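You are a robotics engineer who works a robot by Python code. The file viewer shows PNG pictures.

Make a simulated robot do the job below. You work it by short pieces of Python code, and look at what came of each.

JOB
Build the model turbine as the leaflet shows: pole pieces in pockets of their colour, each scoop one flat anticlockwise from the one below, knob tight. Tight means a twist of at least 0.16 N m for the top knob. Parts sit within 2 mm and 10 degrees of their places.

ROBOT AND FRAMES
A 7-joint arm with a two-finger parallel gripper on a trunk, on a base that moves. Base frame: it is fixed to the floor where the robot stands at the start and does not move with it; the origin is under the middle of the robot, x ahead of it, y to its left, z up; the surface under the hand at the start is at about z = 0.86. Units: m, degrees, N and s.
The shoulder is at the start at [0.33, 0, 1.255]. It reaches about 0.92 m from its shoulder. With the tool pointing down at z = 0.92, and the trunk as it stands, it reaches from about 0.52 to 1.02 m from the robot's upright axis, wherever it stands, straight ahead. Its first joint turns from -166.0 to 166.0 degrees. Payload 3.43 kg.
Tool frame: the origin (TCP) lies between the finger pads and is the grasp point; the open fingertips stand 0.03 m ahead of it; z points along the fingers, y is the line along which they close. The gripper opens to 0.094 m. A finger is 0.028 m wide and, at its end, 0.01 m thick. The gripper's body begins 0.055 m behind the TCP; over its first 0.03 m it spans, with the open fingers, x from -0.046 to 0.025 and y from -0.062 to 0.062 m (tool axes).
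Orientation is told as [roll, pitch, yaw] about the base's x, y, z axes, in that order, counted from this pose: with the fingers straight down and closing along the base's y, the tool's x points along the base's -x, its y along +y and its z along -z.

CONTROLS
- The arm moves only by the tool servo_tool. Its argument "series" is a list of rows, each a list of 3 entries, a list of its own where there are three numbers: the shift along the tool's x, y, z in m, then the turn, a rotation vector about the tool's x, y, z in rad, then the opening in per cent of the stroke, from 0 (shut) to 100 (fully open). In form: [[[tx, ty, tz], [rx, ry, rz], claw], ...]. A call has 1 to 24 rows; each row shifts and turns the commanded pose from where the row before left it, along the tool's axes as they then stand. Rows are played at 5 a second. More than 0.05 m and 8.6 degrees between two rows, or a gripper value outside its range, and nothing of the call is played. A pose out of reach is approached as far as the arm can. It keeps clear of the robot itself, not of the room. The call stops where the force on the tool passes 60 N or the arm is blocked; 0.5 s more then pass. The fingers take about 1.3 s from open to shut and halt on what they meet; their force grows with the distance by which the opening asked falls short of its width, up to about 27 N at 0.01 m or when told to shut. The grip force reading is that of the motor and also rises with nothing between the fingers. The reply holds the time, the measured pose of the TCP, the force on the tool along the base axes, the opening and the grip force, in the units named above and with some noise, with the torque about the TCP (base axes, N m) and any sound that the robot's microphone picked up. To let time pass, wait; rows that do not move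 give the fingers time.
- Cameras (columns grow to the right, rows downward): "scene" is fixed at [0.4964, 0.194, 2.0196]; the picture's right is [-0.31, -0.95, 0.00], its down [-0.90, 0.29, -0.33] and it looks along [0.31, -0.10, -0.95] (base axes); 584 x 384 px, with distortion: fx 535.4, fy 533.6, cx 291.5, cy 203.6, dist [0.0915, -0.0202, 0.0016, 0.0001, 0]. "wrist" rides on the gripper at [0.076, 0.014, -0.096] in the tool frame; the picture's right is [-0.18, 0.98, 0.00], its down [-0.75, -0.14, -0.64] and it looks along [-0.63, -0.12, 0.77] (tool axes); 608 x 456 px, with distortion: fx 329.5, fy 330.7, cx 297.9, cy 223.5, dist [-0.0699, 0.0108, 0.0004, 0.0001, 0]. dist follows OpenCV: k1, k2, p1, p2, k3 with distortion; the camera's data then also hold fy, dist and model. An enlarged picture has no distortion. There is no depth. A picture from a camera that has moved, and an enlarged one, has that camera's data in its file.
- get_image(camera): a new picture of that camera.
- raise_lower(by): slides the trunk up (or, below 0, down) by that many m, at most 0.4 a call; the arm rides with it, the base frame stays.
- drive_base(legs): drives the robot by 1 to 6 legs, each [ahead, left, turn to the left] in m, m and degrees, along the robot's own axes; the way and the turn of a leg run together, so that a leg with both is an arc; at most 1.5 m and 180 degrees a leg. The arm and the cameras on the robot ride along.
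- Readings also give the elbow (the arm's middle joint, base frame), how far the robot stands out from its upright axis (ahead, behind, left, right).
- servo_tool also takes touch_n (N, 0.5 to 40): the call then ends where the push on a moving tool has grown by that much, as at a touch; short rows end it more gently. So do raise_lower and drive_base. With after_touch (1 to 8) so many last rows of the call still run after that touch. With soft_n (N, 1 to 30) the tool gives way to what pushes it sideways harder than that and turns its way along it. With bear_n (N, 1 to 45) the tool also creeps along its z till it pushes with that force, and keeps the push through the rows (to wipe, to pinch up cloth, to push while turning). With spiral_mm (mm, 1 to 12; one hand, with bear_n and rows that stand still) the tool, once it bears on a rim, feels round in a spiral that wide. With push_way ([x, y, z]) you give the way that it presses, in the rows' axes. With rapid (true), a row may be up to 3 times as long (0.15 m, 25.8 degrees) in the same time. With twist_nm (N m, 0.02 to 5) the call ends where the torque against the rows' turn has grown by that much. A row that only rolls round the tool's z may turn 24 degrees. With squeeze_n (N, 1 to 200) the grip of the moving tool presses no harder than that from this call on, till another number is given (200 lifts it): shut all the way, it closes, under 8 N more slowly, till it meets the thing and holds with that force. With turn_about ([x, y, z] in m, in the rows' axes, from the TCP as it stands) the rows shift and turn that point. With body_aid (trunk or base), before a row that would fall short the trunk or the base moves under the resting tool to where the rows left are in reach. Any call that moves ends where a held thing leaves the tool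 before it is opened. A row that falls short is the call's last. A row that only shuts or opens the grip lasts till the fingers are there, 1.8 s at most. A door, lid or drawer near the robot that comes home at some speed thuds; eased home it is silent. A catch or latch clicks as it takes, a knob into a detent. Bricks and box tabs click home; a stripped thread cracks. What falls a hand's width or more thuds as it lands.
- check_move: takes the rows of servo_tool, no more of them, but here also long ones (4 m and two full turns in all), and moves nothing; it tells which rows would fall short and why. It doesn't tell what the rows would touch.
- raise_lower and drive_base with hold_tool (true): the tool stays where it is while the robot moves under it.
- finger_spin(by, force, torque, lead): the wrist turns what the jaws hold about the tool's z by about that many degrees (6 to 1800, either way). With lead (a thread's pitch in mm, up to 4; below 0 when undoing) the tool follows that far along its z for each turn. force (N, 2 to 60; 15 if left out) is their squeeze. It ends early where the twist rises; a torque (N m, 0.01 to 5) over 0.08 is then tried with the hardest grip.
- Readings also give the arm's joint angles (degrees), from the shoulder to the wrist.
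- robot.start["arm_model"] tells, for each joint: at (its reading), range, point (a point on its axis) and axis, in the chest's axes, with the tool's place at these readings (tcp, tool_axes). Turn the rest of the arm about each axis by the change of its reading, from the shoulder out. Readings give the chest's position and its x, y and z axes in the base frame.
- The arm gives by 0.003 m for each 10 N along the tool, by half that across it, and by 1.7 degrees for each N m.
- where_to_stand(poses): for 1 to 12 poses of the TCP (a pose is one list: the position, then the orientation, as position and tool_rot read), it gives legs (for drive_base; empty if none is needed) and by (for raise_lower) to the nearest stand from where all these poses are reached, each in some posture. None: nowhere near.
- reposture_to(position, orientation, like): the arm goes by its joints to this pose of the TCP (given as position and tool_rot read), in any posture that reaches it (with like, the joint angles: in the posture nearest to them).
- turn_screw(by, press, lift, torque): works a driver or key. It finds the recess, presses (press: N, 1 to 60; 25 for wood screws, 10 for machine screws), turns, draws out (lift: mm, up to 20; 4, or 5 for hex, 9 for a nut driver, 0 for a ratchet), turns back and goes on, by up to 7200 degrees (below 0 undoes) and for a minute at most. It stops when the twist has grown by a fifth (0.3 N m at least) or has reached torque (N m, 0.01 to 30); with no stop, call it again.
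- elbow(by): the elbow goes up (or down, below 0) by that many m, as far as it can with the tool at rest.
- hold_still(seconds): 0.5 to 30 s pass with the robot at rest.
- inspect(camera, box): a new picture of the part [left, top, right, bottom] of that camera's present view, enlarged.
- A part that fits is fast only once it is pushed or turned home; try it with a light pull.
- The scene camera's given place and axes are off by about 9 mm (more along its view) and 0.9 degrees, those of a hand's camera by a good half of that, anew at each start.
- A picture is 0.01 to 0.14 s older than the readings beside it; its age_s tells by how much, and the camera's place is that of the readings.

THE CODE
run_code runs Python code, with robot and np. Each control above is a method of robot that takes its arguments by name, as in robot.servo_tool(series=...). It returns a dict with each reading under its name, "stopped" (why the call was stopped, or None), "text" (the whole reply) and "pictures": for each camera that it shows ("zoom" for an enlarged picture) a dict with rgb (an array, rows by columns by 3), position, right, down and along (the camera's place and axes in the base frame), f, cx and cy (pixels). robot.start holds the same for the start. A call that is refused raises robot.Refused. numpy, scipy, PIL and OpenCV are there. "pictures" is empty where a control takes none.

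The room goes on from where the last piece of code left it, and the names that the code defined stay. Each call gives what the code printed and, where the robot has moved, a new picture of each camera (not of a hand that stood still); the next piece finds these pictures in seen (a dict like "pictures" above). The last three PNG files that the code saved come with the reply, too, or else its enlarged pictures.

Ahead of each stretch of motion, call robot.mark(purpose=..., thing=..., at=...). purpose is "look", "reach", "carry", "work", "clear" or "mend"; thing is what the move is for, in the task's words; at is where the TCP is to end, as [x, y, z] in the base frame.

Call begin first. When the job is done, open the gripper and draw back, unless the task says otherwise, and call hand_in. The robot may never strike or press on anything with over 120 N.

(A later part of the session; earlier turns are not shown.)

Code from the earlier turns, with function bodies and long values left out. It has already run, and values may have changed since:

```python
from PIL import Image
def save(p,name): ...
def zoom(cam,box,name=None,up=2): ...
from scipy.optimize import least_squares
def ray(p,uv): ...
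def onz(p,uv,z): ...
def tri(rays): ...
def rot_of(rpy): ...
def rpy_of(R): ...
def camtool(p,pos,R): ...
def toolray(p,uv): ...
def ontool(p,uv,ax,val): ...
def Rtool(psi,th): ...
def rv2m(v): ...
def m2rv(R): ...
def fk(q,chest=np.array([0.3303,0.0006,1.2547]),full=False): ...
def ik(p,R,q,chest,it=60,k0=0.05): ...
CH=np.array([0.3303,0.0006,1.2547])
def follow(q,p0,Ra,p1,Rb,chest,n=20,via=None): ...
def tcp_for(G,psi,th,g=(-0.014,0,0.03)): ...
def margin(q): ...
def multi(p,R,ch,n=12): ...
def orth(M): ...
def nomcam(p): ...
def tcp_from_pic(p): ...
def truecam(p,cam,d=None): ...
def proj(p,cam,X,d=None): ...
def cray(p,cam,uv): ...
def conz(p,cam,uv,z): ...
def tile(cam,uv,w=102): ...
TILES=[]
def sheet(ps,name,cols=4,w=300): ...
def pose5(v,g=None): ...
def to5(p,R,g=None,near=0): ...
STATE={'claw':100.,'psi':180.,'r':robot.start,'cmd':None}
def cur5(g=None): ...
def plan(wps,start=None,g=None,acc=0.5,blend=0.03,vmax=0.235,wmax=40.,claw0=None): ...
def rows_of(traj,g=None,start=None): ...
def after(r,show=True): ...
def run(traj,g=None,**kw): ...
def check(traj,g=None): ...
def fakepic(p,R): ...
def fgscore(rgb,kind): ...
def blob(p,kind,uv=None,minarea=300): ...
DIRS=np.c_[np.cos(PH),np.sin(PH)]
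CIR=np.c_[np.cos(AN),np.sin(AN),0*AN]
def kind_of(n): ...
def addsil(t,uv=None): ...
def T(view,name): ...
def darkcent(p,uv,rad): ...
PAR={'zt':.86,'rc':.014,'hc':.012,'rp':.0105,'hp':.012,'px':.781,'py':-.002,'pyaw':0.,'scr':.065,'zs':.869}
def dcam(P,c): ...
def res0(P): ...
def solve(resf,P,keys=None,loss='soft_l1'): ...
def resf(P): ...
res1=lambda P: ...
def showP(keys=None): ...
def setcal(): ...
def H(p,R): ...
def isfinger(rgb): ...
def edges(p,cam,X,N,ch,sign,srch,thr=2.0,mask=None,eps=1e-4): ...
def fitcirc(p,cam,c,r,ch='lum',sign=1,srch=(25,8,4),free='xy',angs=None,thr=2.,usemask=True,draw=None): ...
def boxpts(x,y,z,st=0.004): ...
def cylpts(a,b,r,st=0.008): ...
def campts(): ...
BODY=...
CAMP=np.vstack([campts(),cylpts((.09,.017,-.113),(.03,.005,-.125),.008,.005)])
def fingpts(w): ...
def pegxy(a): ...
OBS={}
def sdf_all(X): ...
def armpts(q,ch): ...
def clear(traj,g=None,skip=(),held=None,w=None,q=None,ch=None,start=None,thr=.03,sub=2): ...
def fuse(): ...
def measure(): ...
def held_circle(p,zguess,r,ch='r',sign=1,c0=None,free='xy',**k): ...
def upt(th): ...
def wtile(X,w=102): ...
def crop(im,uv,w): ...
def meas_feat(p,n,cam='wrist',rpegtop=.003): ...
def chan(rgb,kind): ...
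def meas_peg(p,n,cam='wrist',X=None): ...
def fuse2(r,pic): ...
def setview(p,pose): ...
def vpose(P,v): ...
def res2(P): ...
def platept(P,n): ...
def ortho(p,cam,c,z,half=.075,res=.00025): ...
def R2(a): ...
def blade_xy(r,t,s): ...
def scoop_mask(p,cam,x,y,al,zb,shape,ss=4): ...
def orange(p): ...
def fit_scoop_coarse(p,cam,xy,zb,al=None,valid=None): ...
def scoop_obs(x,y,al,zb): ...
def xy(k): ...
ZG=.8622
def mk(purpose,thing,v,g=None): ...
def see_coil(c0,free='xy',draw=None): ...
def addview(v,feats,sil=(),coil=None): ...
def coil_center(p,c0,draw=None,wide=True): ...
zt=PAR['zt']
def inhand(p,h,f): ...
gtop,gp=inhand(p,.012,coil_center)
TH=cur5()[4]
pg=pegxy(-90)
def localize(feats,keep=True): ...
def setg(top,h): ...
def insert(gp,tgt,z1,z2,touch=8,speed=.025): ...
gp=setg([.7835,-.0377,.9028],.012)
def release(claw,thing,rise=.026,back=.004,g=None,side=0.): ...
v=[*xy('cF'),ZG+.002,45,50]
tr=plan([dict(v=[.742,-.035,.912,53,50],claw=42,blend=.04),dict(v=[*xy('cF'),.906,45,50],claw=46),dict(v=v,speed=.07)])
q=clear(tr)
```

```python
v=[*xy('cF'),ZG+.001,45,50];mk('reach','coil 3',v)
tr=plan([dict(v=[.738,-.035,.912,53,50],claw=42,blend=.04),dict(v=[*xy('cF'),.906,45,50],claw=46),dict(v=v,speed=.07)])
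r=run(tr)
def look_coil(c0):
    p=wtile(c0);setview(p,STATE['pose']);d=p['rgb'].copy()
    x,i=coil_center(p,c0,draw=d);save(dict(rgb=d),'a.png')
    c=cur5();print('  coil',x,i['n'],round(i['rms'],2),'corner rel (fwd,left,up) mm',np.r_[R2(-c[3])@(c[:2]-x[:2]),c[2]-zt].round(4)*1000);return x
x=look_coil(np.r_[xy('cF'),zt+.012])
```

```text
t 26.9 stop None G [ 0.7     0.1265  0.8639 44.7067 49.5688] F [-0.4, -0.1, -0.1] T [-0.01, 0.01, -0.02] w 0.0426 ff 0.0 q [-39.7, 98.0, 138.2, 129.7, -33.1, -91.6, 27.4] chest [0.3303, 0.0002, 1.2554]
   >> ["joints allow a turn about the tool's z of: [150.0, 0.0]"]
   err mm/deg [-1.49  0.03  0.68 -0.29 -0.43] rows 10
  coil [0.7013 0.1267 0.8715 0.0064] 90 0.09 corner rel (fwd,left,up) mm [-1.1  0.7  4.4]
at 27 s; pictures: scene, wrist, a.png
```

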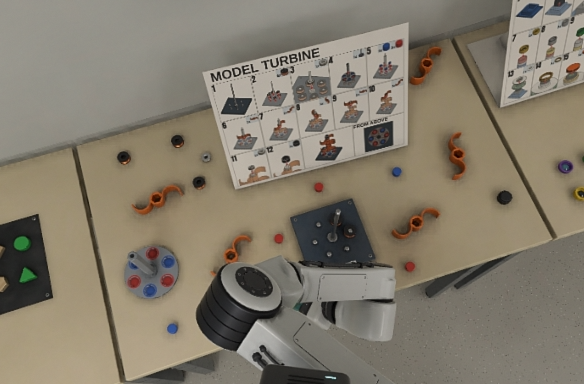

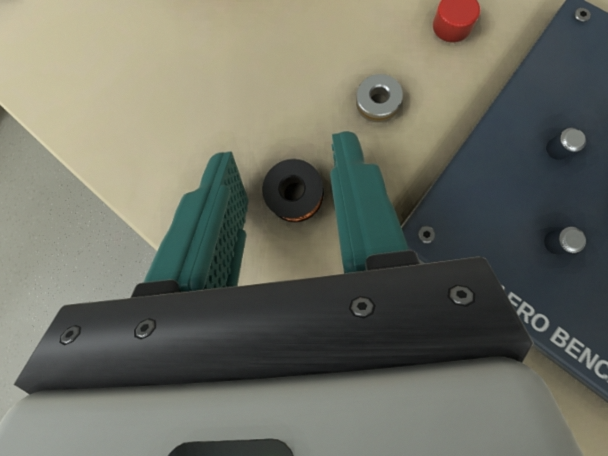

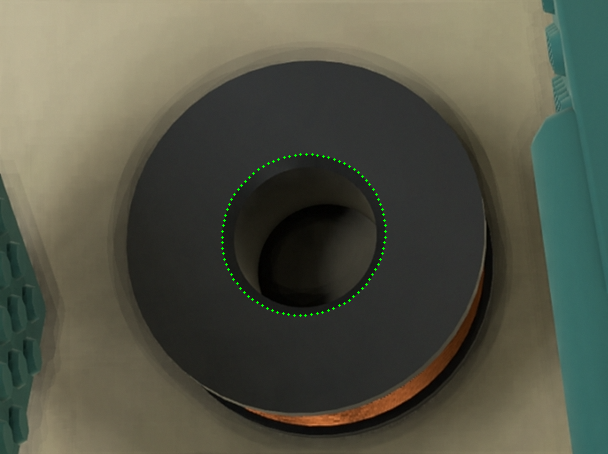

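```python
pb1=tile('wrist',(380,97));setview(pb1,STATE['pose']);TILES.append(('w8','wrist','bF',pb1));save(pb1,'c.png')
def shut(**kw):
    r=robot.servo_tool(series=[[[0,0,0],[0,0,0],0]],**kw);STATE['claw']=0;after(r);return r
def carry_coil(name,key,a,psi,via=(),zc=.906):
    global gtop,gp,TH,pg
    p=tile('wrist',(290,190));gtop,gp=inhand(p,.012,coil_center)
    TH=cur5()[4];c=cur5(gp);pg=pegxy(a)
    mk('carry',name,[*pg,zt+.012,psi,TH],gp)
    tr=plan([dict(v=[c[0],c[1],zc,c[3],TH],claw=0,blend=.025)]+[dict(v=[*w,TH],blend=.05) for w in via]+[dict(v=[*pg,.906,psi,TH],blend=.015),dict(v=[*pg,.890,psi,TH],speed=.08)],g=gp)
    OBS.pop(key,None);clear(tr,g=gp,w=.027,thr=.02);return tr
shut()
tr=carry_coil('coil 3','cF',-150,24)
r=run(tr,g=gp)
```

```text
t 28.1 stop None G [ 0.7003  0.1266  0.8643 44.7252 49.5429] F [-0.7, 0.1, 0.6] T [0.01, -0.04, 0.0] w 0.0268 ff 27.1 q [-39.7, 98.1, 138.2, 129.7, -33.2, -91.5, 27.5] chest [0.3303, 0.0002, 1.2554]
   >> ['mean force: [0.18, -0.16, 0.13]', "joints allow a turn about the tool's z of: [150.0, 0.0]"]
  in hand [0.7009 0.1275 0.8715 0.0064] 86 0.26 rel corner mm [ 0.5  0.8 -4.8]
clear: fing-table 9.6@0, fing-peg-150 14.4@7, fing-shaft 15.9@4, fing-peg-90 16.6@7, fing-plate 20.0@0 | ik err 0.0000 margin 10 [-31.  95. 125. 129. -32. -94.  45.]
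t 30.2 stop None G [ 0.7488 -0.0202  0.8938 24.0995 49.5579] F [0.4, -0.4, -0.3] T [-0.01, 0.04, -0.01] w 0.0268 ff 27.0 q [-24.7, 100.0, 129.8, 128.7, -36.1, -90.6, 37.4] chest [0.3303, -0.0001, 1.2527]
   >> ["joints allow a turn about the tool's z of: [150.0, -320.0]"]
   err mm/deg [ 0.39 -1.3  -0.97  0.1   0.01] rows 8
at 30 s; pictures: scene, wrist, c.png
```

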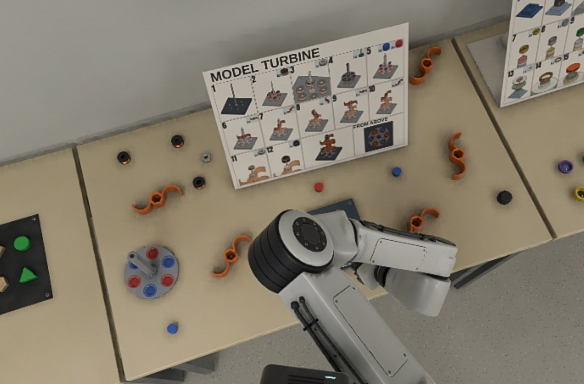

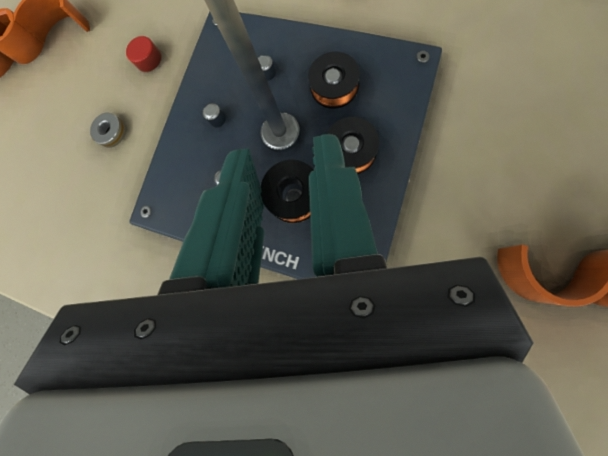

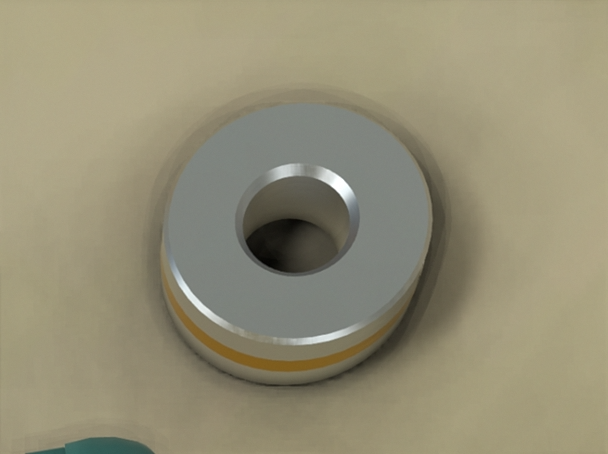

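```python
def aim_coil(feats):
    o,R=localize(feats)
    p=tile('wrist',(290,190));setview(p,STATE['pose']);d=p['rgb'].copy()
    x,i=coil_center(p,o+R@gtop,draw=d,wide=False);save(dict(rgb=d),'a.png')
    x2,i2=fitcirc(p,'wrist',x[:3],.00635,'logr',0,free='xyz',srch=(4,3),thr=.3)
    top=(x[:3]+x2[:3])/2;print('  coil',x,x2,i['n'],'expected',o+R@gtop,'off mm',(pg-top[:2])*1000)
    return top,i['n']>60 and np.linalg.norm(pg-top[:2])<.004 and abs(x[2]-x2[2])<.004
top,ok=aim_coil(['sNL','sFR','p90'])
if ok:
    gp=setg(top,.012);r=insert(gp,pg,.8865,zt+.012-.001)
    save(tile('wrist',(290,190)),'c.png')
```

```text
sNL [ 0.2  -0.36] 0.0 99 0
  sFR [ 0.28 -0.18] 0.0 99 0
  p90 [ 0.19 -0.24] 0.00505 90 0.16
  view w8 shift [-0.23  0.22  0.07  0.03  0.03 -0.03] res [-0.2 -0.1  0.   0.1  0.1  0.1]
  coil [ 0.7493 -0.0194  0.9011  0.0064] [ 0.749  -0.0198  0.9026  0.0063] 86 expected [ 0.7493 -0.0194  0.9011] off mm [-0.0223  1.3214]
  from [ 0.7492 -0.0196  0.8899 24.0691 49.5447] to [ 0.7491 -0.0183] 0.8704942109444772
t 31.5 stop None G [ 0.7493 -0.0187  0.8757 24.1805 49.8986] F [-1.2, 0.7, 2.8] T [0.05, -0.04, 0.03] w 0.0268 ff 26.8 q [-24.3, 97.4, 131.6, 127.2, -33.3, -91.0, 36.7] chest [0.3302, 0.0, 1.2527]
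   >> ["joints allow a turn about the tool's z of: [150.0, -320.0]"]
   err mm/deg [ 0.81 -0.08  1.25  0.11  0.35] rows 5
  now [ 0.75   -0.0184  0.8717 24.1805 49.8986]
at 31 s; pictures: scene, wrist, b.png, a.png, c.png
```

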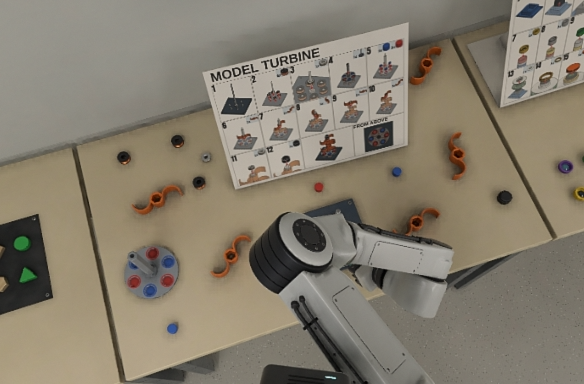

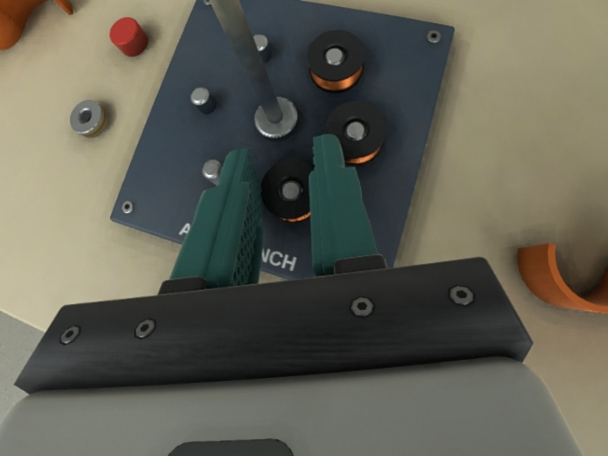

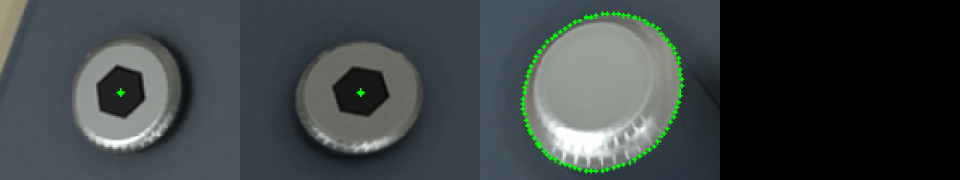

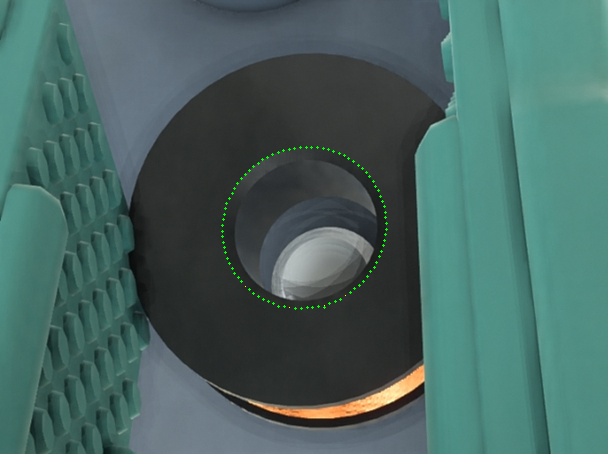

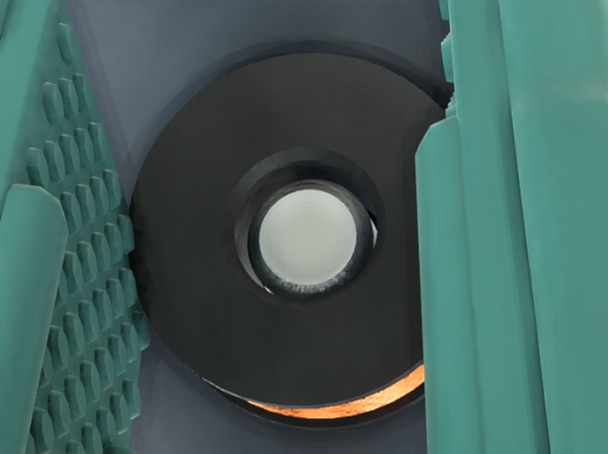

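```python
r=release(35,'coil 3',back=.006)
OBS['peg-150']=[(*pegxy(-150),.014,.884)]
def checkseq(seq,shift=(0,0,0),g=None,first=()):
    tr=np.array([np.r_[v,40] for v in first]+[np.r_[np.array(v[:3])-shift,v[3:],40] for v in seq])
    r=robot.check_move(series=rows_of(tr,g));return r['text']
for sh in [(.05,.15,0),(.05,.15,-.1),(.07,.2,0),(.04,.22,-.08),(.09,.25,0)]:
    seq=[[.92,.26,.93,20,50],[*xy('c1'),.92,35,50],[*xy('c1'),.863,35,50],[.95,.22,.93,-20,50],[*pegxy(30),.91,-85,50],[*pegxy(30),.875,-85,50],[.95,.2,.93,-30,50],[*xy('c2'),.863,15,50],[*pegxy(90),.875,-55,50],[*xy('c3'),.863,-10,50],[*pegxy(150),.875,-30,50],[1.0626,.2187,.863,-20,50],[.7846,.002,1.07,-50,50],[.7846,.002,.88,-50,50]]
    print(sh,checkseq(seq,np.array(sh),first=[[.80,.09,.93,20,50]]))
```

```text
t 33.1 stop None G [ 0.7449 -0.0199  0.9008 24.1677 49.8671] F [-0.4, -1.4, 0.1] T [-0.03, -0.02, 0.0] w 0.0329 ff 0.1 q [-25.1, 100.4, 129.1, 130.1, -36.2, -91.8, 37.1] chest [0.3303, 0.0, 1.2526]
   >> ["joints allow a turn about the tool's z of: [150.0, -320.0]"]
   err mm/deg [ 1.08  1.27 -0.99 -0.01 -0.03] rows 4
(0.05, 0.15, 0) would fall short: row 6, 7, 8, 14, 15 (row 6: the arm would meet the robot's body; short by 0.176 m and 52.0 degrees; another posture of the arm reaches the last pose; with body_aid the robot looks for a place from which the rows are in reach)
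(0.05, 0.15, -0.1) would fall short: row 6, 7, 8 (row 6: the arm would meet the robot's body; short by 0.184 m and 54.0 degrees; another posture of the arm reaches the last pose; with body_aid the robot looks for a place from which the rows are in reach)
(0.07, 0.2, 0) would fall short: row 6, 7, 8 (row 6: the arm would meet the robot's body; short by 0.134 m and 39.0 degrees; another posture of the arm reaches the last pose; with body_aid the robot looks for a place from which the rows are in reach)
(0.04, 0.22, -0.08) would fall short: row 6, 7, 8 (row 6: the arm would meet the robot's body; short by 0.143 m and 42.0 degrees; another posture of the arm reaches the last pose; with body_aid the robot looks for a place from which the rows are in reach)
(0.09, 0.25, 0) would fall short: row 6, 7, 8 (row 6: the arm would meet the robot's body; short by 0.09 m and 26.0 degrees; another posture of the arm reaches the last pose; with body_aid the robot looks for a place from which the rows are in reach)
at 33 s; pictures: scene, wrist
```

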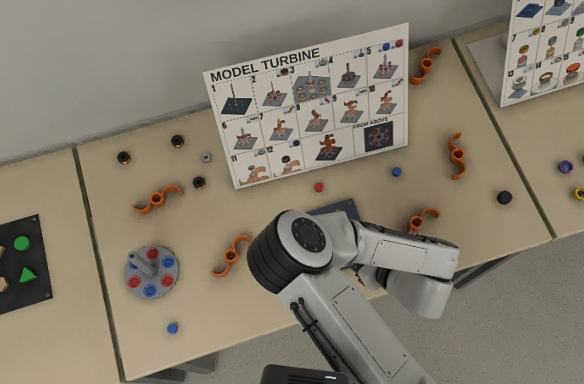

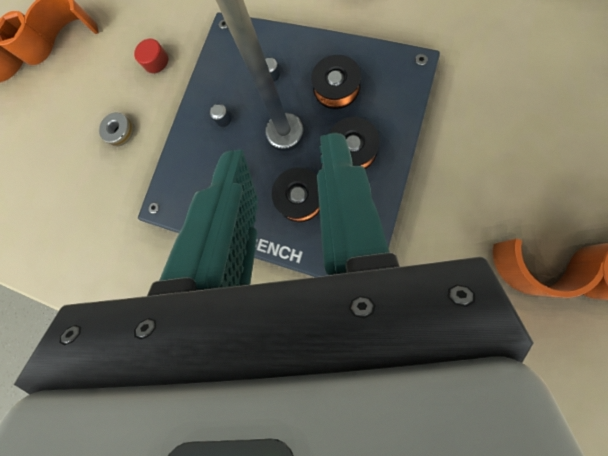

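```python
def simseq(seq,ch,q,g=None,k0=.03,verbose=True,start=None):
    v0=cur5(g) if start is None else np.array(start)
    for v in seq:
        v=np.array(v,float);n=int(max(np.linalg.norm(v[:3]-v0[:3])/.03,abs(v[3]-v0[3])/5,1))+1;em=0;mm=999;m6=999
        for t in np.linspace(0,1,n+1)[1:]:
            q,e=ik(*pose5(v0+(v-v0)*t,g),q,ch,it=11,k0=k0);em=max(em,e);mm=min(mm,margin(q));m6=min(m6,abs(np.degrees(q[5])))
        if verbose: print(v,np.degrees(q).round(0),'err %.3f margin %.0f min|j6| %.0f'%(em,mm,m6),'elbow',fk(q,ch,True)[2][3])
        v0=v
    return q
qn=np.radians(STATE['r']['joint angles'])
sh=np.array([.07,.2,0])
seq=[[.87,.29,.93,20,50],[.92,.26,.93,20,50],[*xy('c1'),.863,35,50],[.95,.22,.93,-20,50],[*pegxy(30),.875,-85,50],[*xy('c2'),.863,15,50],[*pegxy(90),.875,-55,50]]
simseq(seq,CH+sh,qn,start=cur5()+np.r_[sh,0,0])
for psi in(-55,-70,-85,-100):
    print(psi,checkseq([[.92,.26,.93,0,50],[*pegxy(30),.91,psi,50],[*pegxy(30),.875,psi,50]],sh,first=[[.80,.09,.93,20,50]]))
for psi in(-55,-70,-85,-100):
    print(psi,checkseq([[.92,.15,.93,0,50],[*pegxy(30),.91,psi,50],[*pegxy(30),.875,psi,50]],np.zeros(3),first=[[.80,.09,.93,20,50]]))
```

```text
[ 0.87  0.29  0.93 20.   50.  ] [-44. 110. 130. 128. -28. -70.  50.] err 0.000 margin 14 min|j6| 70 elbow [0.6751 0.4303 1.3582]
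[ 0.92  0.26  0.93 20.   50.  ] [-40. 107. 126. 119. -33. -68.  56.] err 0.000 margin 16 min|j6| 68 elbow [0.6947 0.4116 1.3427]
[ 1.1236  0.4013  0.863  35.     50.    ] [-35.  87. 120.  55. -46. -45.  90.] err 0.000 margin 19 min|j6| 45 elbow [0.7221 0.3841 1.2136]
[  0.95   0.22   0.93 -20.    50.  ] [-56. 100. 118. 113. -29. -30. 100.] err 0.000 margin 24 min|j6| 30 elbow [0.6348 0.4864 1.3031]
[  0.8201   0.0228   0.875  -85.      50.    ] [-33. 102. 131. 110. -11.   9. 111.] err 0.000 margin 16 min|j6| 0 elbow [0.7248 0.3763 1.3074]
[ 1.1265  0.2719  0.863  15.     50.    ] [-33.  86. 116.  66. -39. -42.  96.] err 0.000 margin 16 min|j6| 0 elbow [0.7267 0.3747 1.2101]
[  0.7846   0.0432   0.875  -55.      50.    ] [-48.  90. 123. 129. -15. -30. 110.] err 0.000 margin 18 min|j6| 30 elbow [0.6734 0.4536 1.2358]
-55 every row is in reach
-70 would fall short: row 3, 4 (row 3: the arm would meet the robot's body; short by 0.036 m and 11.0 degrees; another posture of the arm reaches the last pose; with body_aid the robot looks for a place from which the rows are in reach)
-85 would fall short: row 3, 4 (row 3: the arm would meet the robot's body; short by 0.095 m and 33.0 degrees; another posture of the arm reaches the last pose; with body_aid the robot looks for a place from which the rows are in reach)
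-100 would fall short: row 3, 4 (row 3: the arm would meet the robot's body; short by 0.129 m and 54.0 degrees; another posture of the arm reaches the last pose; with body_aid the robot looks for a place from which the rows are in reach)
-55 would fall short: row 3, 4 (row 3: the arm would meet the robot's body; short by 0.077 m and 28.0 degrees; another posture of the arm reaches the last pose; with body_aid the robot looks for a place from which the rows are in reach)
-70 would fall short: row 3, 4 (row 3: the arm would meet the robot's body; short by 0.096 m and 46.0 degrees; another posture of the arm reaches the last pose; with body_aid the robot looks for a place from which the rows are in reach)
-85 would fall short: row 3, 4 (row 3: the arm would meet the robot's body; short by 0.105 m and 61.0 degrees; another posture of the arm reaches the last pose; with body_aid the robot looks for a place from which the rows are in reach)
-100 would fall short: row 3, 4 (row 3: joint 7 at its end (1 is at the shoulder); short by 0.11 m and 78.0 degrees; another posture of the arm reaches the last pose; with body_aid the robot looks for a place from which the rows are in reach)
at 33 s; pictures: scene, wrist
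```

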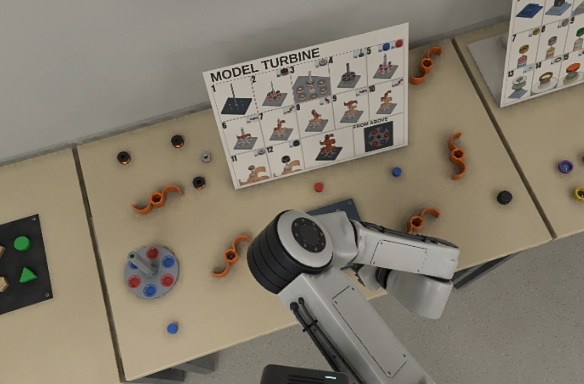

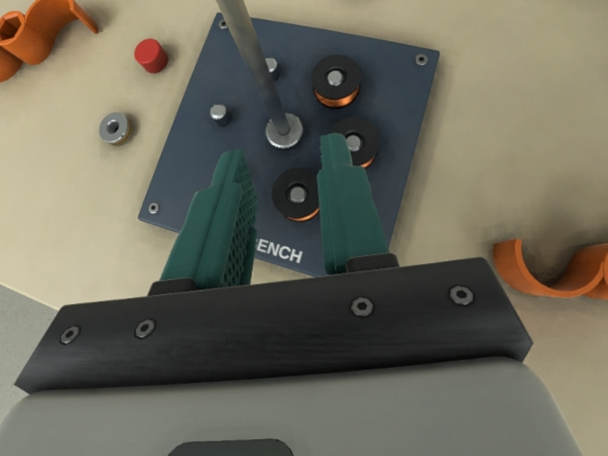

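```python
SH=np.array([PAR['px'],PAR['py']])
seqA=[[.92,.26,.93,20,50],[*xy('c1'),.92,25,50],[*xy('c1'),.863,25,50],[.95,.22,.93,-20,50],[*pegxy(30),.91,-55,50],[*pegxy(30),.875,-55,50],[.95,.2,.93,-30,50],[*xy('c2'),.863,0,50],[*pegxy(90),.875,-55,50],[*xy('c3'),.863,-20,50],[*pegxy(150),.875,-30,50],[1.0626,.2187,.863,-25,50],[*SH,1.07,-40,50],[*SH,.88,-40,50]]
seqB=[[.92,.26,.93,0,50],[.7617,.1214,.863,-40,50],[*SH,1.07,-40,50],[*SH,.88,-40,50],[.83,.40,.90,-40,50],[.83,.40,1.11,-40,50],[*SH,1.11,-40,50],[*SH,.92,-40,50],[*xy('blL'),.863,-50,50],[*xy('rL'),.863,-50,50],[*xy('blF'),.863,-40,50],[*xy('rM'),.863,-50,50]]
for sh in [(.07,.2,0),(.05,.25,0),(.07,.3,0),(.04,.3,0)]:
    print(sh,checkseq(seqA,np.array(sh),first=[[.80,.09,.93,20,50]]))
    print('   B',checkseq(seqB,np.array(sh),first=[[.80,.09,.93,20,50]]))
```

```text
(0.07, 0.2, 0) every row is in reach
   B would fall short: row 6, 7, 8, 10, 11 (row 6: the arm would meet the robot's body; short by 0.174 m and 0.0 degrees; another posture of the arm reaches the last pose; with body_aid the robot looks for a place from which the rows are in reach)
(0.05, 0.25, 0) every row is in reach
   B would fall short: row 6, 7, 8, 10, 11 (row 6: the arm would meet the robot's body; short by 0.134 m and 0.0 degrees; another posture of the arm reaches the last pose; with body_aid the robot looks for a place from which the rows are in reach)
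(0.07, 0.3, 0) every row is in reach
   B would fall short: row 6, 7, 8, 10, 11 (row 6: the arm would meet the robot's body; short by 0.082 m and 0.0 degrees; another posture of the arm reaches the last pose; with body_aid the robot looks for a place from which the rows are in reach)
(0.04, 0.3, 0) every row is in reach
   B would fall short: row 6, 7, 8, 10, 11 (row 6: the arm would meet the robot's body; short by 0.085 m and 0.0 degrees; another posture of the arm reaches the last pose; with body_aid the robot looks for a place from which the rows are in reach)
at 33 s; pictures: scene, wrist
```

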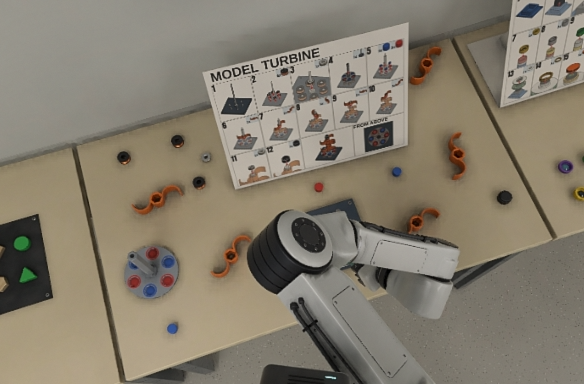

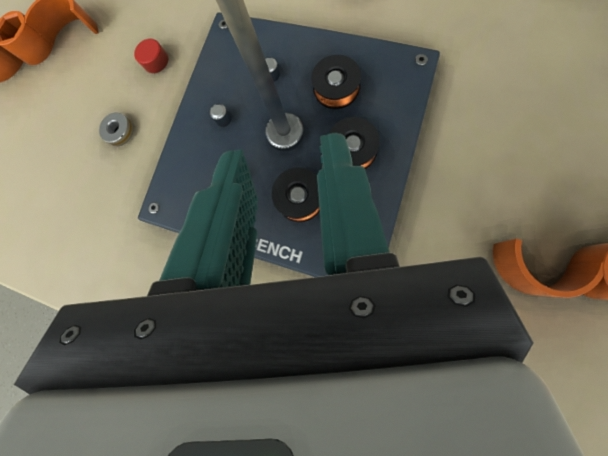

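```python
for sh in [(.05,.2,0),(.04,.25,0),(.02,.25,-.06),(.03,.3,0)]:
    print(sh,'A',checkseq(seqA,np.array(sh),first=[[.80,.09,.93,20,50]])[:90])
    for psi in (10,35):
        seqB=[[.92,.26,.93,0,50],[.7617,.1214,.863,0,50],[*SH,1.07,0,50],[*SH,.88,0,50],[.83,.40,.90,psi,50],[.83,.40,1.11,psi,50],[*SH,1.11,0,50],[*SH,.92,0,50],[*xy('blL'),.863,75,50],[*pegxy(150),.9,0,50],[*xy('rL'),.863,-40,50],[*pegxy(90),.9,-55,50],[*xy('blF'),.863,0,50],[*xy('rM'),.863,-50,50]]
        print('   B',psi,checkseq(seqB,np.array(sh),first=[[.80,.09,.93,20,50]])[:130])
```

```text
(0.05, 0.2, 0) A every row is in reach
   B 10 every row is in reach
   B 35 every row is in reach
(0.04, 0.25, 0) A every row is in reach
   B 10 every row is in reach
   B 35 every row is in reach
(0.02, 0.25, -0.06) A every row is in reach
   B 10 would fall short: row 10 (row 10: the arm would meet the robot's body; short by 0.01 m and 2.0 degrees; another posture of the arm
   B 35 would fall short: row 8, 9 (row 8: the arm would meet the robot's body; short by 0.339 m and 30.0 degrees; another posture of the 
(0.03, 0.3, 0) A every row is in reach
   B 10 every row is in reach
   B 35 would fall short: row 8, 9 (row 8: the arm would meet the robot's body; short by 0.338 m and 30.0 degrees; another posture of the
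at 33 s; pictures: scene, wrist
```

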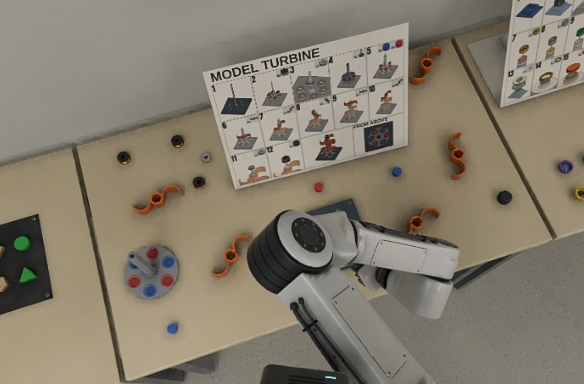

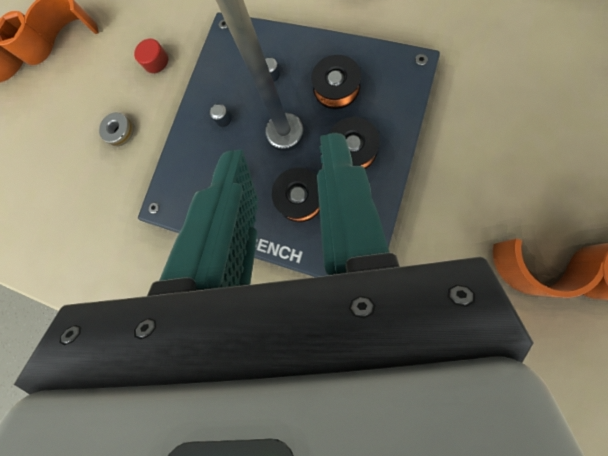

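```python
p=T('s0','rotor')
pk=[(303,88),(397,138),(392,248),(292,307),(197,254)]
for z in(zt+.008,):
    pts=np.array([conz(p,'scene',u,z) for u in pk])[:,:2]
    o=least_squares(lambda v:np.linalg.norm(pts-v[:2],axis=1)-v[2],[.83,.4,.04]);print(o.x,np.degrees(np.arctan2(*(pts-o.x[:2]).T[::-1])))
ROT=o.x[:2]
print(tri([(np.r_[ROT,0],np.array([0,0,1.])),cray(p,'scene',(183,99))]))
OBS['rotor']=[(*ROT,.06,zt+.009),(*ROT,.016,zt+.018),(*ROT,.011,1.02)]
Image.fromarray(ortho(p,'scene',ROT,zt+.008,.07,.00015)).save('a.png')
c=cur5();sh=np.array([.05,.2,0])
tr=plan([dict(v=[.735,.045,.915,22,50],claw=38,blend=.04),dict(v=[.79,.105,.925,20,50],claw=40)])
q=clear(tr);check(tr)
v=tr[-1][:5]+np.r_[sh,0,0]
for key,psi,a,psi2 in(('c1',20,30,-55),('c2',5,90,-55),('c3',0,150,-30)):
    print(key)
    t1=plan([dict(v=[*(xy(key)-[.02,0]),.925,psi,50],claw=46),dict(v=[*xy(key),.863,psi,50])],start=v)
    if key!='c1': t1=plan([dict(v=[v[0]+.01,.1,.925,-45,50],claw=46),dict(v=[*(xy(key)-[.02,0]),.925,psi,50],claw=46),dict(v=[*xy(key),.863,psi,50])],start=v)
    q=clear(t1,q=q,ch=CH+sh,start=v,skip=('table',key));v=t1[-1][:5]
    t2=plan([dict(v=[*xy(key),.925,psi,50],claw=0),dict(v=[.93,.21,.925,-15,50],blend=.08),dict(v=[pegxy(a)[0]+.0,pegxy(a)[1]+.05,.915,psi2,50]),dict(v=[*pegxy(a),.9,psi2,50],blend=.01),dict(v=[*pegxy(a),.8755,psi2,50])],start=v)
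    q=clear(t2,q=q,ch=CH+sh,start=v,w=.032,skip=('table',key));v=t2[-1][:5]+[0,0,.03,0,0]
```

```text
[0.8361 0.402  0.0407] [ -15.7751  -76.0567 -136.1175  163.9135  103.267 ]
(array([0.8362, 0.4018, 1.0135]), [np.float64(0.00017400825750979988), np.float64(0.00017400825750981652)])
clear: fing-shaft 14.0@1, fing-peg-150 17.9@0, fing-peg-90 23.7@0, fing-peg150 24.0@0, body-shaft 24.7@4, fing-plate 29.1@0 | ik err 0.0000 margin 12 [-51. 107. 127. 130. -26. -71.  55.]
check: would fall short: row 4, 5, 6 (row 4: the arm would meet the robot's body; short by 0.018 m and 0.0 degrees; another posture of the arm reaches the last pose; with body_aid the robot looks for a place from which the rows are in reach)
c1
clear: body-rotor 19.3@3, body-s3 27.2@9 | ik err 0.0000 margin 18 [-38.  85. 118.  52. -51. -31. 110.]
clear: fing-plate 2.7@15, fing-shaft 3.5@15, fing-peg-30 9.5@15, fing-peg30 11.0@15, fing-peg90 15.1@15, cam-shaft 18.6@14, fing-peg-90 28.3@15, fing-peg150 29.3@15 | ik err 0.0000 margin 26 [-43.  89. 120. 117. -27. -24. 120.]
c2
clear: fing-leaflet -0.8@7, fing-shaft 7.8@0, body-leaflet 18.4@9, body-s3 21.7@12, cam-shaft 23.2@0, fing-peg30 25.5@0, body-b2 25.6@12 | ik err 0.0000 margin 24 [-36.  82. 110.  60. -45. -32. 117.]
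clear: fing-plate 2.7@14, fing-peg150 9.4@14, fing-peg90 10.9@14, fing-shaft 11.5@13, fing-peg30 19.8@14, body-leaflet 21.2@2, fing-leaflet 24.6@5, body-s3 25.8@0, fing-peg-150 28.3@14 | ik err 0.0000 margin 20 [-50.  87. 120. 124. -26. -27. 124.]
c3
clear: fing-s3 6.6@10, fing-shaft 15.0@0, fing-peg90 25.9@0, fing-peg150 27.1@0 | ik err 0.0000 margin 18 [-53.  78. 107.  94. -28. -46. 109.]
clear: fing-peg-150 2.1@11, fing-plate 2.7@11, fing-peg90 9.7@11, fing-peg150 11.0@11, fing-s3 12.2@0, fing-shaft 23.9@10 | ik err 0.0000 margin 6 [-50.  67. 114. 137. -11. -69. 110.]
at 33 s; pictures: scene, wrist, a.png
```

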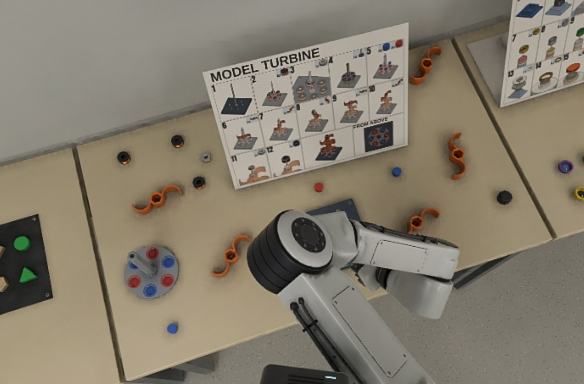

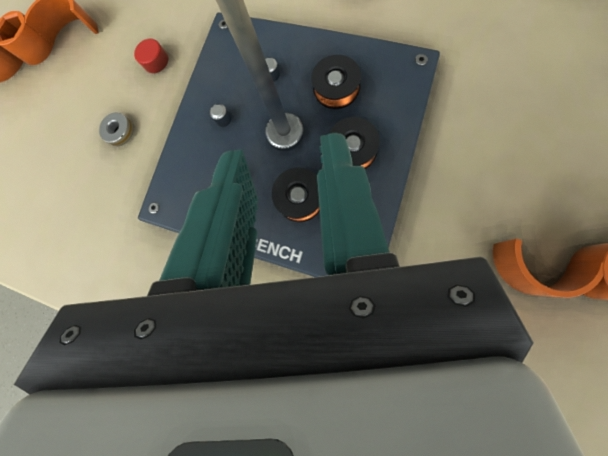

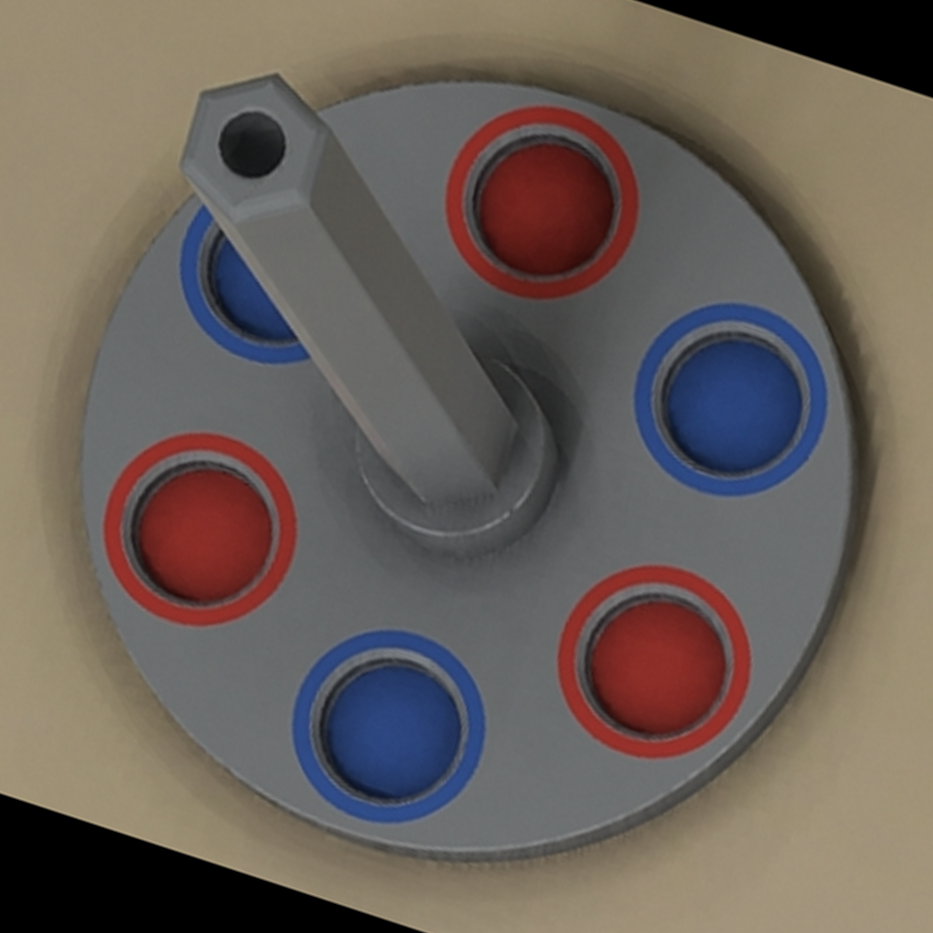

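```python
for psi,e in((32,(.79,.10)),(38,(.78,.10)),(44,(.775,.10))):
    tr=plan([dict(v=[.735,.04,.915,(psi+24)/2+3,50],claw=38,blend=.04),dict(v=[*e,.925,psi,50],claw=40)])
    q=clear(tr);check(tr)
```

```text
clear: body-shaft 9.5@4, fing-shaft 12.2@1, fing-peg-150 18.0@0, fing-peg-90 23.6@0, fing-peg150 24.6@0, fing-plate 29.2@0 | ik err 0.0000 margin 15 [-46. 104. 124. 126. -34. -81.  50.]
check: every row is in reach
clear: body-shaft 10.1@4, fing-shaft 11.8@1, fing-peg-150 17.9@0, fing-peg-90 23.5@0, fing-peg150 24.8@0, fing-plate 29.1@0 | ik err 0.0000 margin 16 [-45. 103. 124. 126. -38. -86.  47.]
check: every row is in reach
clear: body-shaft 8.4@4, fing-shaft 12.2@1, fing-peg-150 17.8@0, fing-peg-90 23.2@0, fing-peg150 24.8@0, fing-plate 29.0@0 | ik err 0.0000 margin 16 [-43. 102. 123. 124. -42. -90.  44.]
check: every row is in reach
at 33 s; pictures: scene, wrist
```

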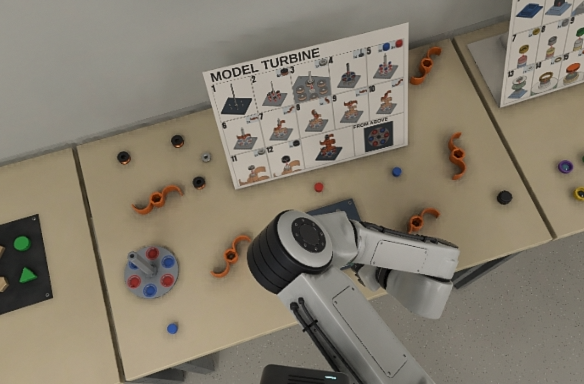

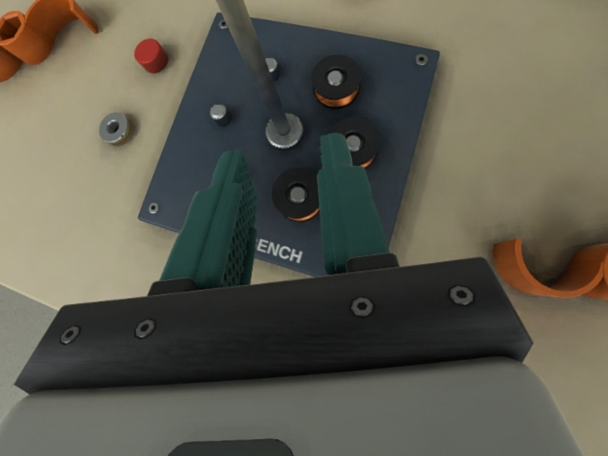

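```python
tr=plan([dict(v=[.728,.04,.915,33,50],claw=38,blend=.04),dict(v=[.772,.12,.927,38,50],claw=42)])
q=clear(tr);rc=check(tr)
m={}
for t in np.linspace(0,1,11):
    p,R=pose5(tr[-1][:5]+np.r_[sh*t,0,0])
    X=np.vstack([fingpts(.04)@R.T+p,BODY@R.T+p,CAMP@R.T+p,armpts(q,CH+sh*t)])
    for k,d in sdf_all(X).items(): m[k]=min(m.get(k,9),d)
print({k:round(d*1000) for k,d in m.items() if d<.06})
if 'every row' in rc['text'] and min(m.values())>.015:
    mk('reach','coil 4',[*xy('c1'),.863,20,50])
    r=run(tr)
    r=robot.drive_base(legs=[[.05,.2,0]]);after(r);print(r['text'])
```

```text
clear: fing-shaft 16.8@1, fing-peg-150 18.1@0, fing-peg-90 24.0@0, body-shaft 24.8@3, fing-peg150 25.0@0, fing-plate 29.3@0 | ik err 0.0000 margin 15 [-48. 104. 124. 127. -37. -84.  47.]
check: would fall short: row 5, 6 (row 5: the arm would meet the robot's body; short by 0.008 m and 0.0 degrees; another posture of the arm reaches the last pose; with body_aid the robot looks for a place from which the rows are in reach)
{'rL': 57, 'bF': 58, 'rotor': 39, 'sL': 41, 'shaft': 34, 'plate': 57}
at 33 s; pictures: scene, wrist
```

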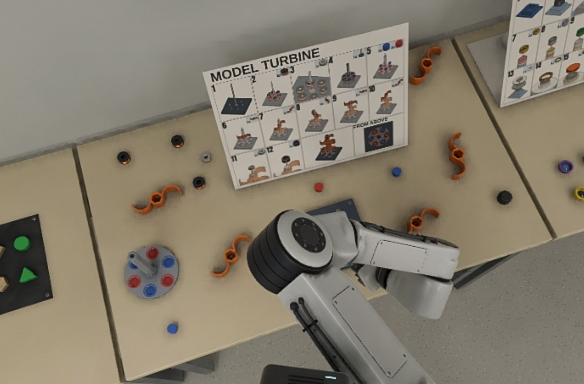

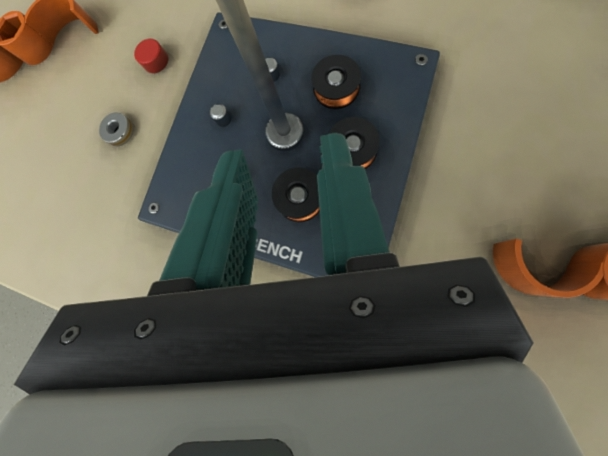

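```python
tr=plan([dict(v=[.730,.038,.915,34,50],claw=38,blend=.04),dict(v=[.772,.10,.925,40,50],claw=42)])
q=clear(tr);rc=check(tr)
def ride(v,q,sh,ch=None,w=.04):
    m={};ch=np.array(STATE['r']['chest position']) if ch is None else ch
    for t in np.linspace(0,1,21):
        p,R=pose5(v[:5]+np.r_[sh*t,0,0])
        X=np.vstack([fingpts(w)@R.T+p,BODY@R.T+p,CAMP@R.T+p,armpts(q,ch+sh*t)])
        for k,d in sdf_all(X).items(): m[k]=min(m.get(k,9),d)
    print('ride',{k:round(d*1000) for k,d in m.items() if d<.06});return min(m.values())
mn=ride(tr[-1],q,sh)
if 'every row' in rc['text'] and mn>.012:
    mk('reach','coil 4',[*xy('c1'),.863,20,50])
    r=run(tr)
    r=robot.drive_base(legs=[[.05,.2,0]]);after(r);print(r['text'])
```

```text
clear: body-shaft 13.9@4, fing-shaft 14.9@1, fing-peg-150 17.9@0, fing-peg-90 23.7@0, fing-peg150 25.0@0, fing-plate 29.1@0 | ik err 0.0000 margin 15 [-44. 102. 124. 126. -39. -88.  45.]
check: every row is in reach
ride {'rL': 54, 'bF': 56, 'rotor': 59, 'sL': 39, 'shaft': 17, 'peg90': 51, 'plate': 52}
t 35.4 stop None G [ 0.7719  0.0972  0.926  40.3558 49.6435] F [-0.2, -0.4, -1.1] T [-0.02, 0.02, -0.04] w 0.0389 ff 0.1 q [-40.7, 105.7, 126.8, 125.6, -41.5, -85.3, 40.9] chest [0.3304, 0.0, 1.2522]
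   >> ["joints allow a turn about the tool's z of: [150.0, 0.0]"]
   err mm/deg [-0.08 -2.81  1.03  0.36 -0.36] rows 6
t 37.2 stop None G [ 0.8219  0.2917  0.9253 39.8838 49.6378] F [0.0, 0.3, 0.1] T [-0.03, -0.01, 0.02] w 0.0389 ff 0.1 q [-40.7, 105.7, 126.8, 125.6, -41.5, -85.3, 40.9] chest [0.3791, 0.1984, 1.2525]
t: 37.2
position: [0.8113, 0.2828, 0.9555]
tool_rot: [0.1, 49.6, -140.0]
force: [0.0, 0.3, 0.1]
ft_torque: [-0.03, -0.01, 0.02]
width: 0.0389
finger_force: 0.1
joint angles: [-40.7, 105.7, 126.8, 125.6, -41.5, -85.3, 40.9]
elbow: [0.6751, 0.4058, 1.3284]
trunk travel left (down, up): [-0.448, 0.162]
robot x, y, heading: [0.0534, 0.1975, -0.3]
stands out: [0.804, 0.45, 0.344, 0.342]
chest position: [0.3791, 0.1984, 1.2525]
chest axes: [[1.0, -0.0074, -0.0002], [0.0074, 1.0, -0.0002], [0.0002, 0.0002, 1.0]]
at 37 s; pictures: scene, wrist
```

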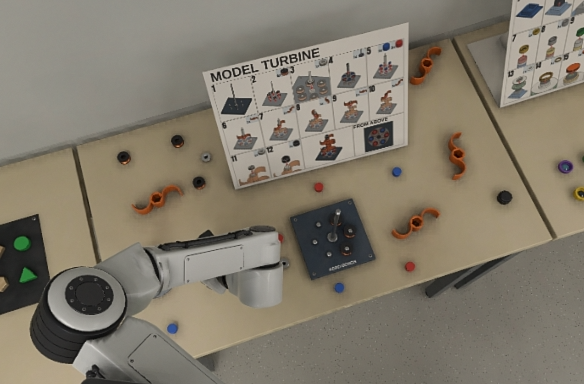

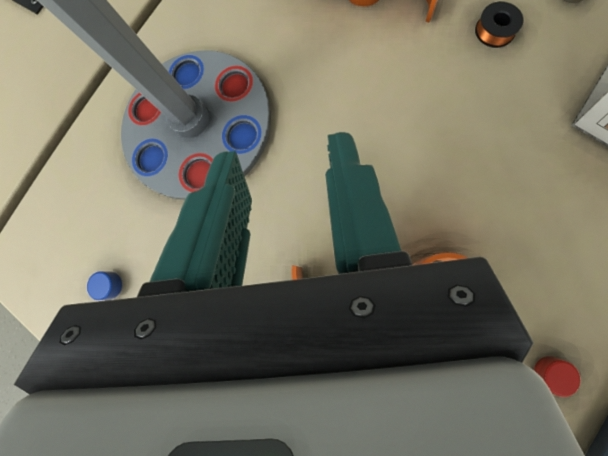

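```python
def fit_pole(p,key,c0=None,zb=None):
    c0=xy(key) if c0 is None else c0;zb=zt if zb is None else zb
    c=blob(p,kind_of(key),proj(p,'wrist',np.r_[c0,zb+.006])[0]);h=(c@DIRS.T).max(0)+.5
    r_,hh=(PAR['rp'],PAR['hp']) if kind_of(key)!='coil' else (.014,.012)
    def rs(x):
        cc=np.array([x[0],x[1],zb]);X=np.vstack([cc+x[2]*CIR+[0,0,.0003],cc+x[2]*CIR+[0,0,hh-.0003]])
        return (proj(p,'wrist',X)@DIRS.T).max(0)-h
    o=least_squares(rs,[*c0,r_],x_scale=1e-3,loss='cauchy');return o.x,np.abs(o.fun).mean()
for k in('c3','blL','rL'):
    p=wtile([*xy(k),zt+.006]);setview(p,STATE['pose']);x,e=fit_pole(p,k);print(k,(x[:2]-xy(k))*1000,x[2],e)
pr=tile('wrist',(197,122),210);setview(pr,STATE['pose']);TILES.append(('x1','wrist','rotor',pr))
Image.fromarray(ortho(pr,'wrist',ROT,zt+.008,.07,.00015)).save('a.png')
save(tile('scene',(332,238),98),'b.png')
print(conz(STATE['pic'],'wrist',(574,124),zt))
```

```text
c3 [0.1773 0.336 ] 0.014110484574589402 0.477313812951581
blL [ 0.1528 -0.0459] 0.009760485778051785 0.7361913644480165
rL [0.1128 0.0982] 0.00975882160214838 2.115056918145936
[0.9695 0.1737 0.8595]
at 37 s; pictures: a.png, b.png
```

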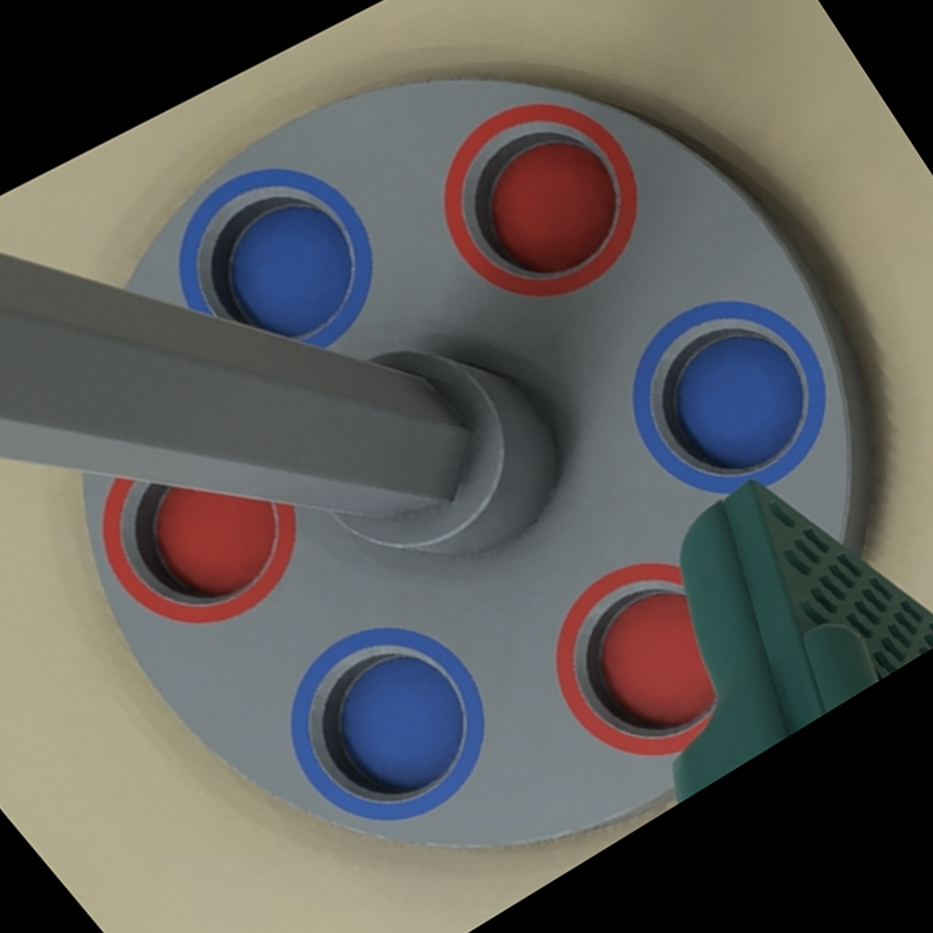

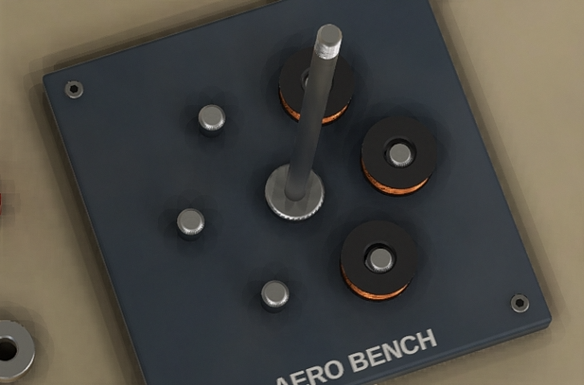

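```python
v=[*xy('c1'),ZG+.001,25,50]
tr=plan([dict(v=[.98,.31,.925,32,50],claw=46,blend=.08),dict(v=[*xy('c1'),.912,25,50],claw=46),dict(v=v,speed=.07)])
q=clear(tr,thr=.05);rc=check(tr)
```

```text
clear: fing-table 3.7@12, fing-c1 7.3@12, body-s3 24.5@12, body-table 34.2@12, fing-s3 36.0@5, fing-wall 36.5@10 | ik err 0.0000 margin 19 [-39.  82. 111.  52. -45. -38. 109.]
check: every row is in reach
at 37 s; pictures: scene, wrist
```

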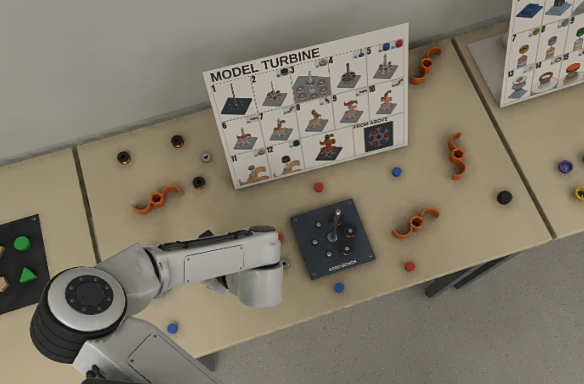

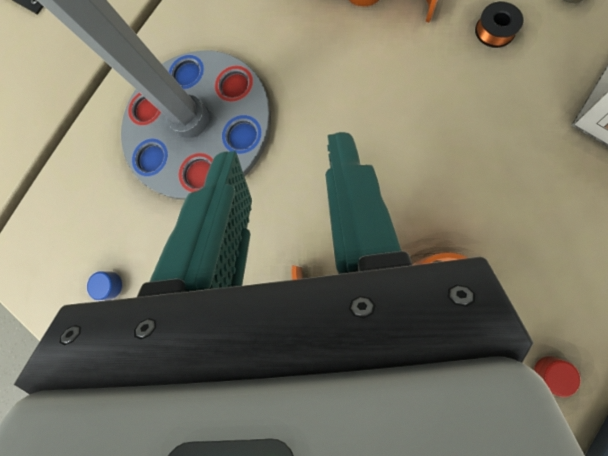

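```python
mk('reach','coil 4',v)
r=run(tr)
x=look_coil(np.r_[xy('c1'),zt+.012])
```

```text
t 40.1 stop None G [ 1.1248  0.4004  0.8649 24.8273 50.076 ] F [0.4, -0.3, 0.4] T [-0.01, -0.02, 0.02] w 0.0428 ff 0.1 q [-35.9, 86.6, 121.6, 51.0, -51.6, -33.5, 102.4] chest [0.3797, 0.1967, 1.2522]
   >> ["joints allow a turn about the tool's z of: [80.0, -360.0]"]
   err mm/deg [ 1.27 -0.95  1.7  -0.17  0.08] rows 13
  coil [1.1252 0.4009 0.8715 0.0064] 87 0.25 corner rel (fwd,left,up) mm [-0.5 -0.3  5.4]
at 40 s; pictures: scene, wrist, a.png
```

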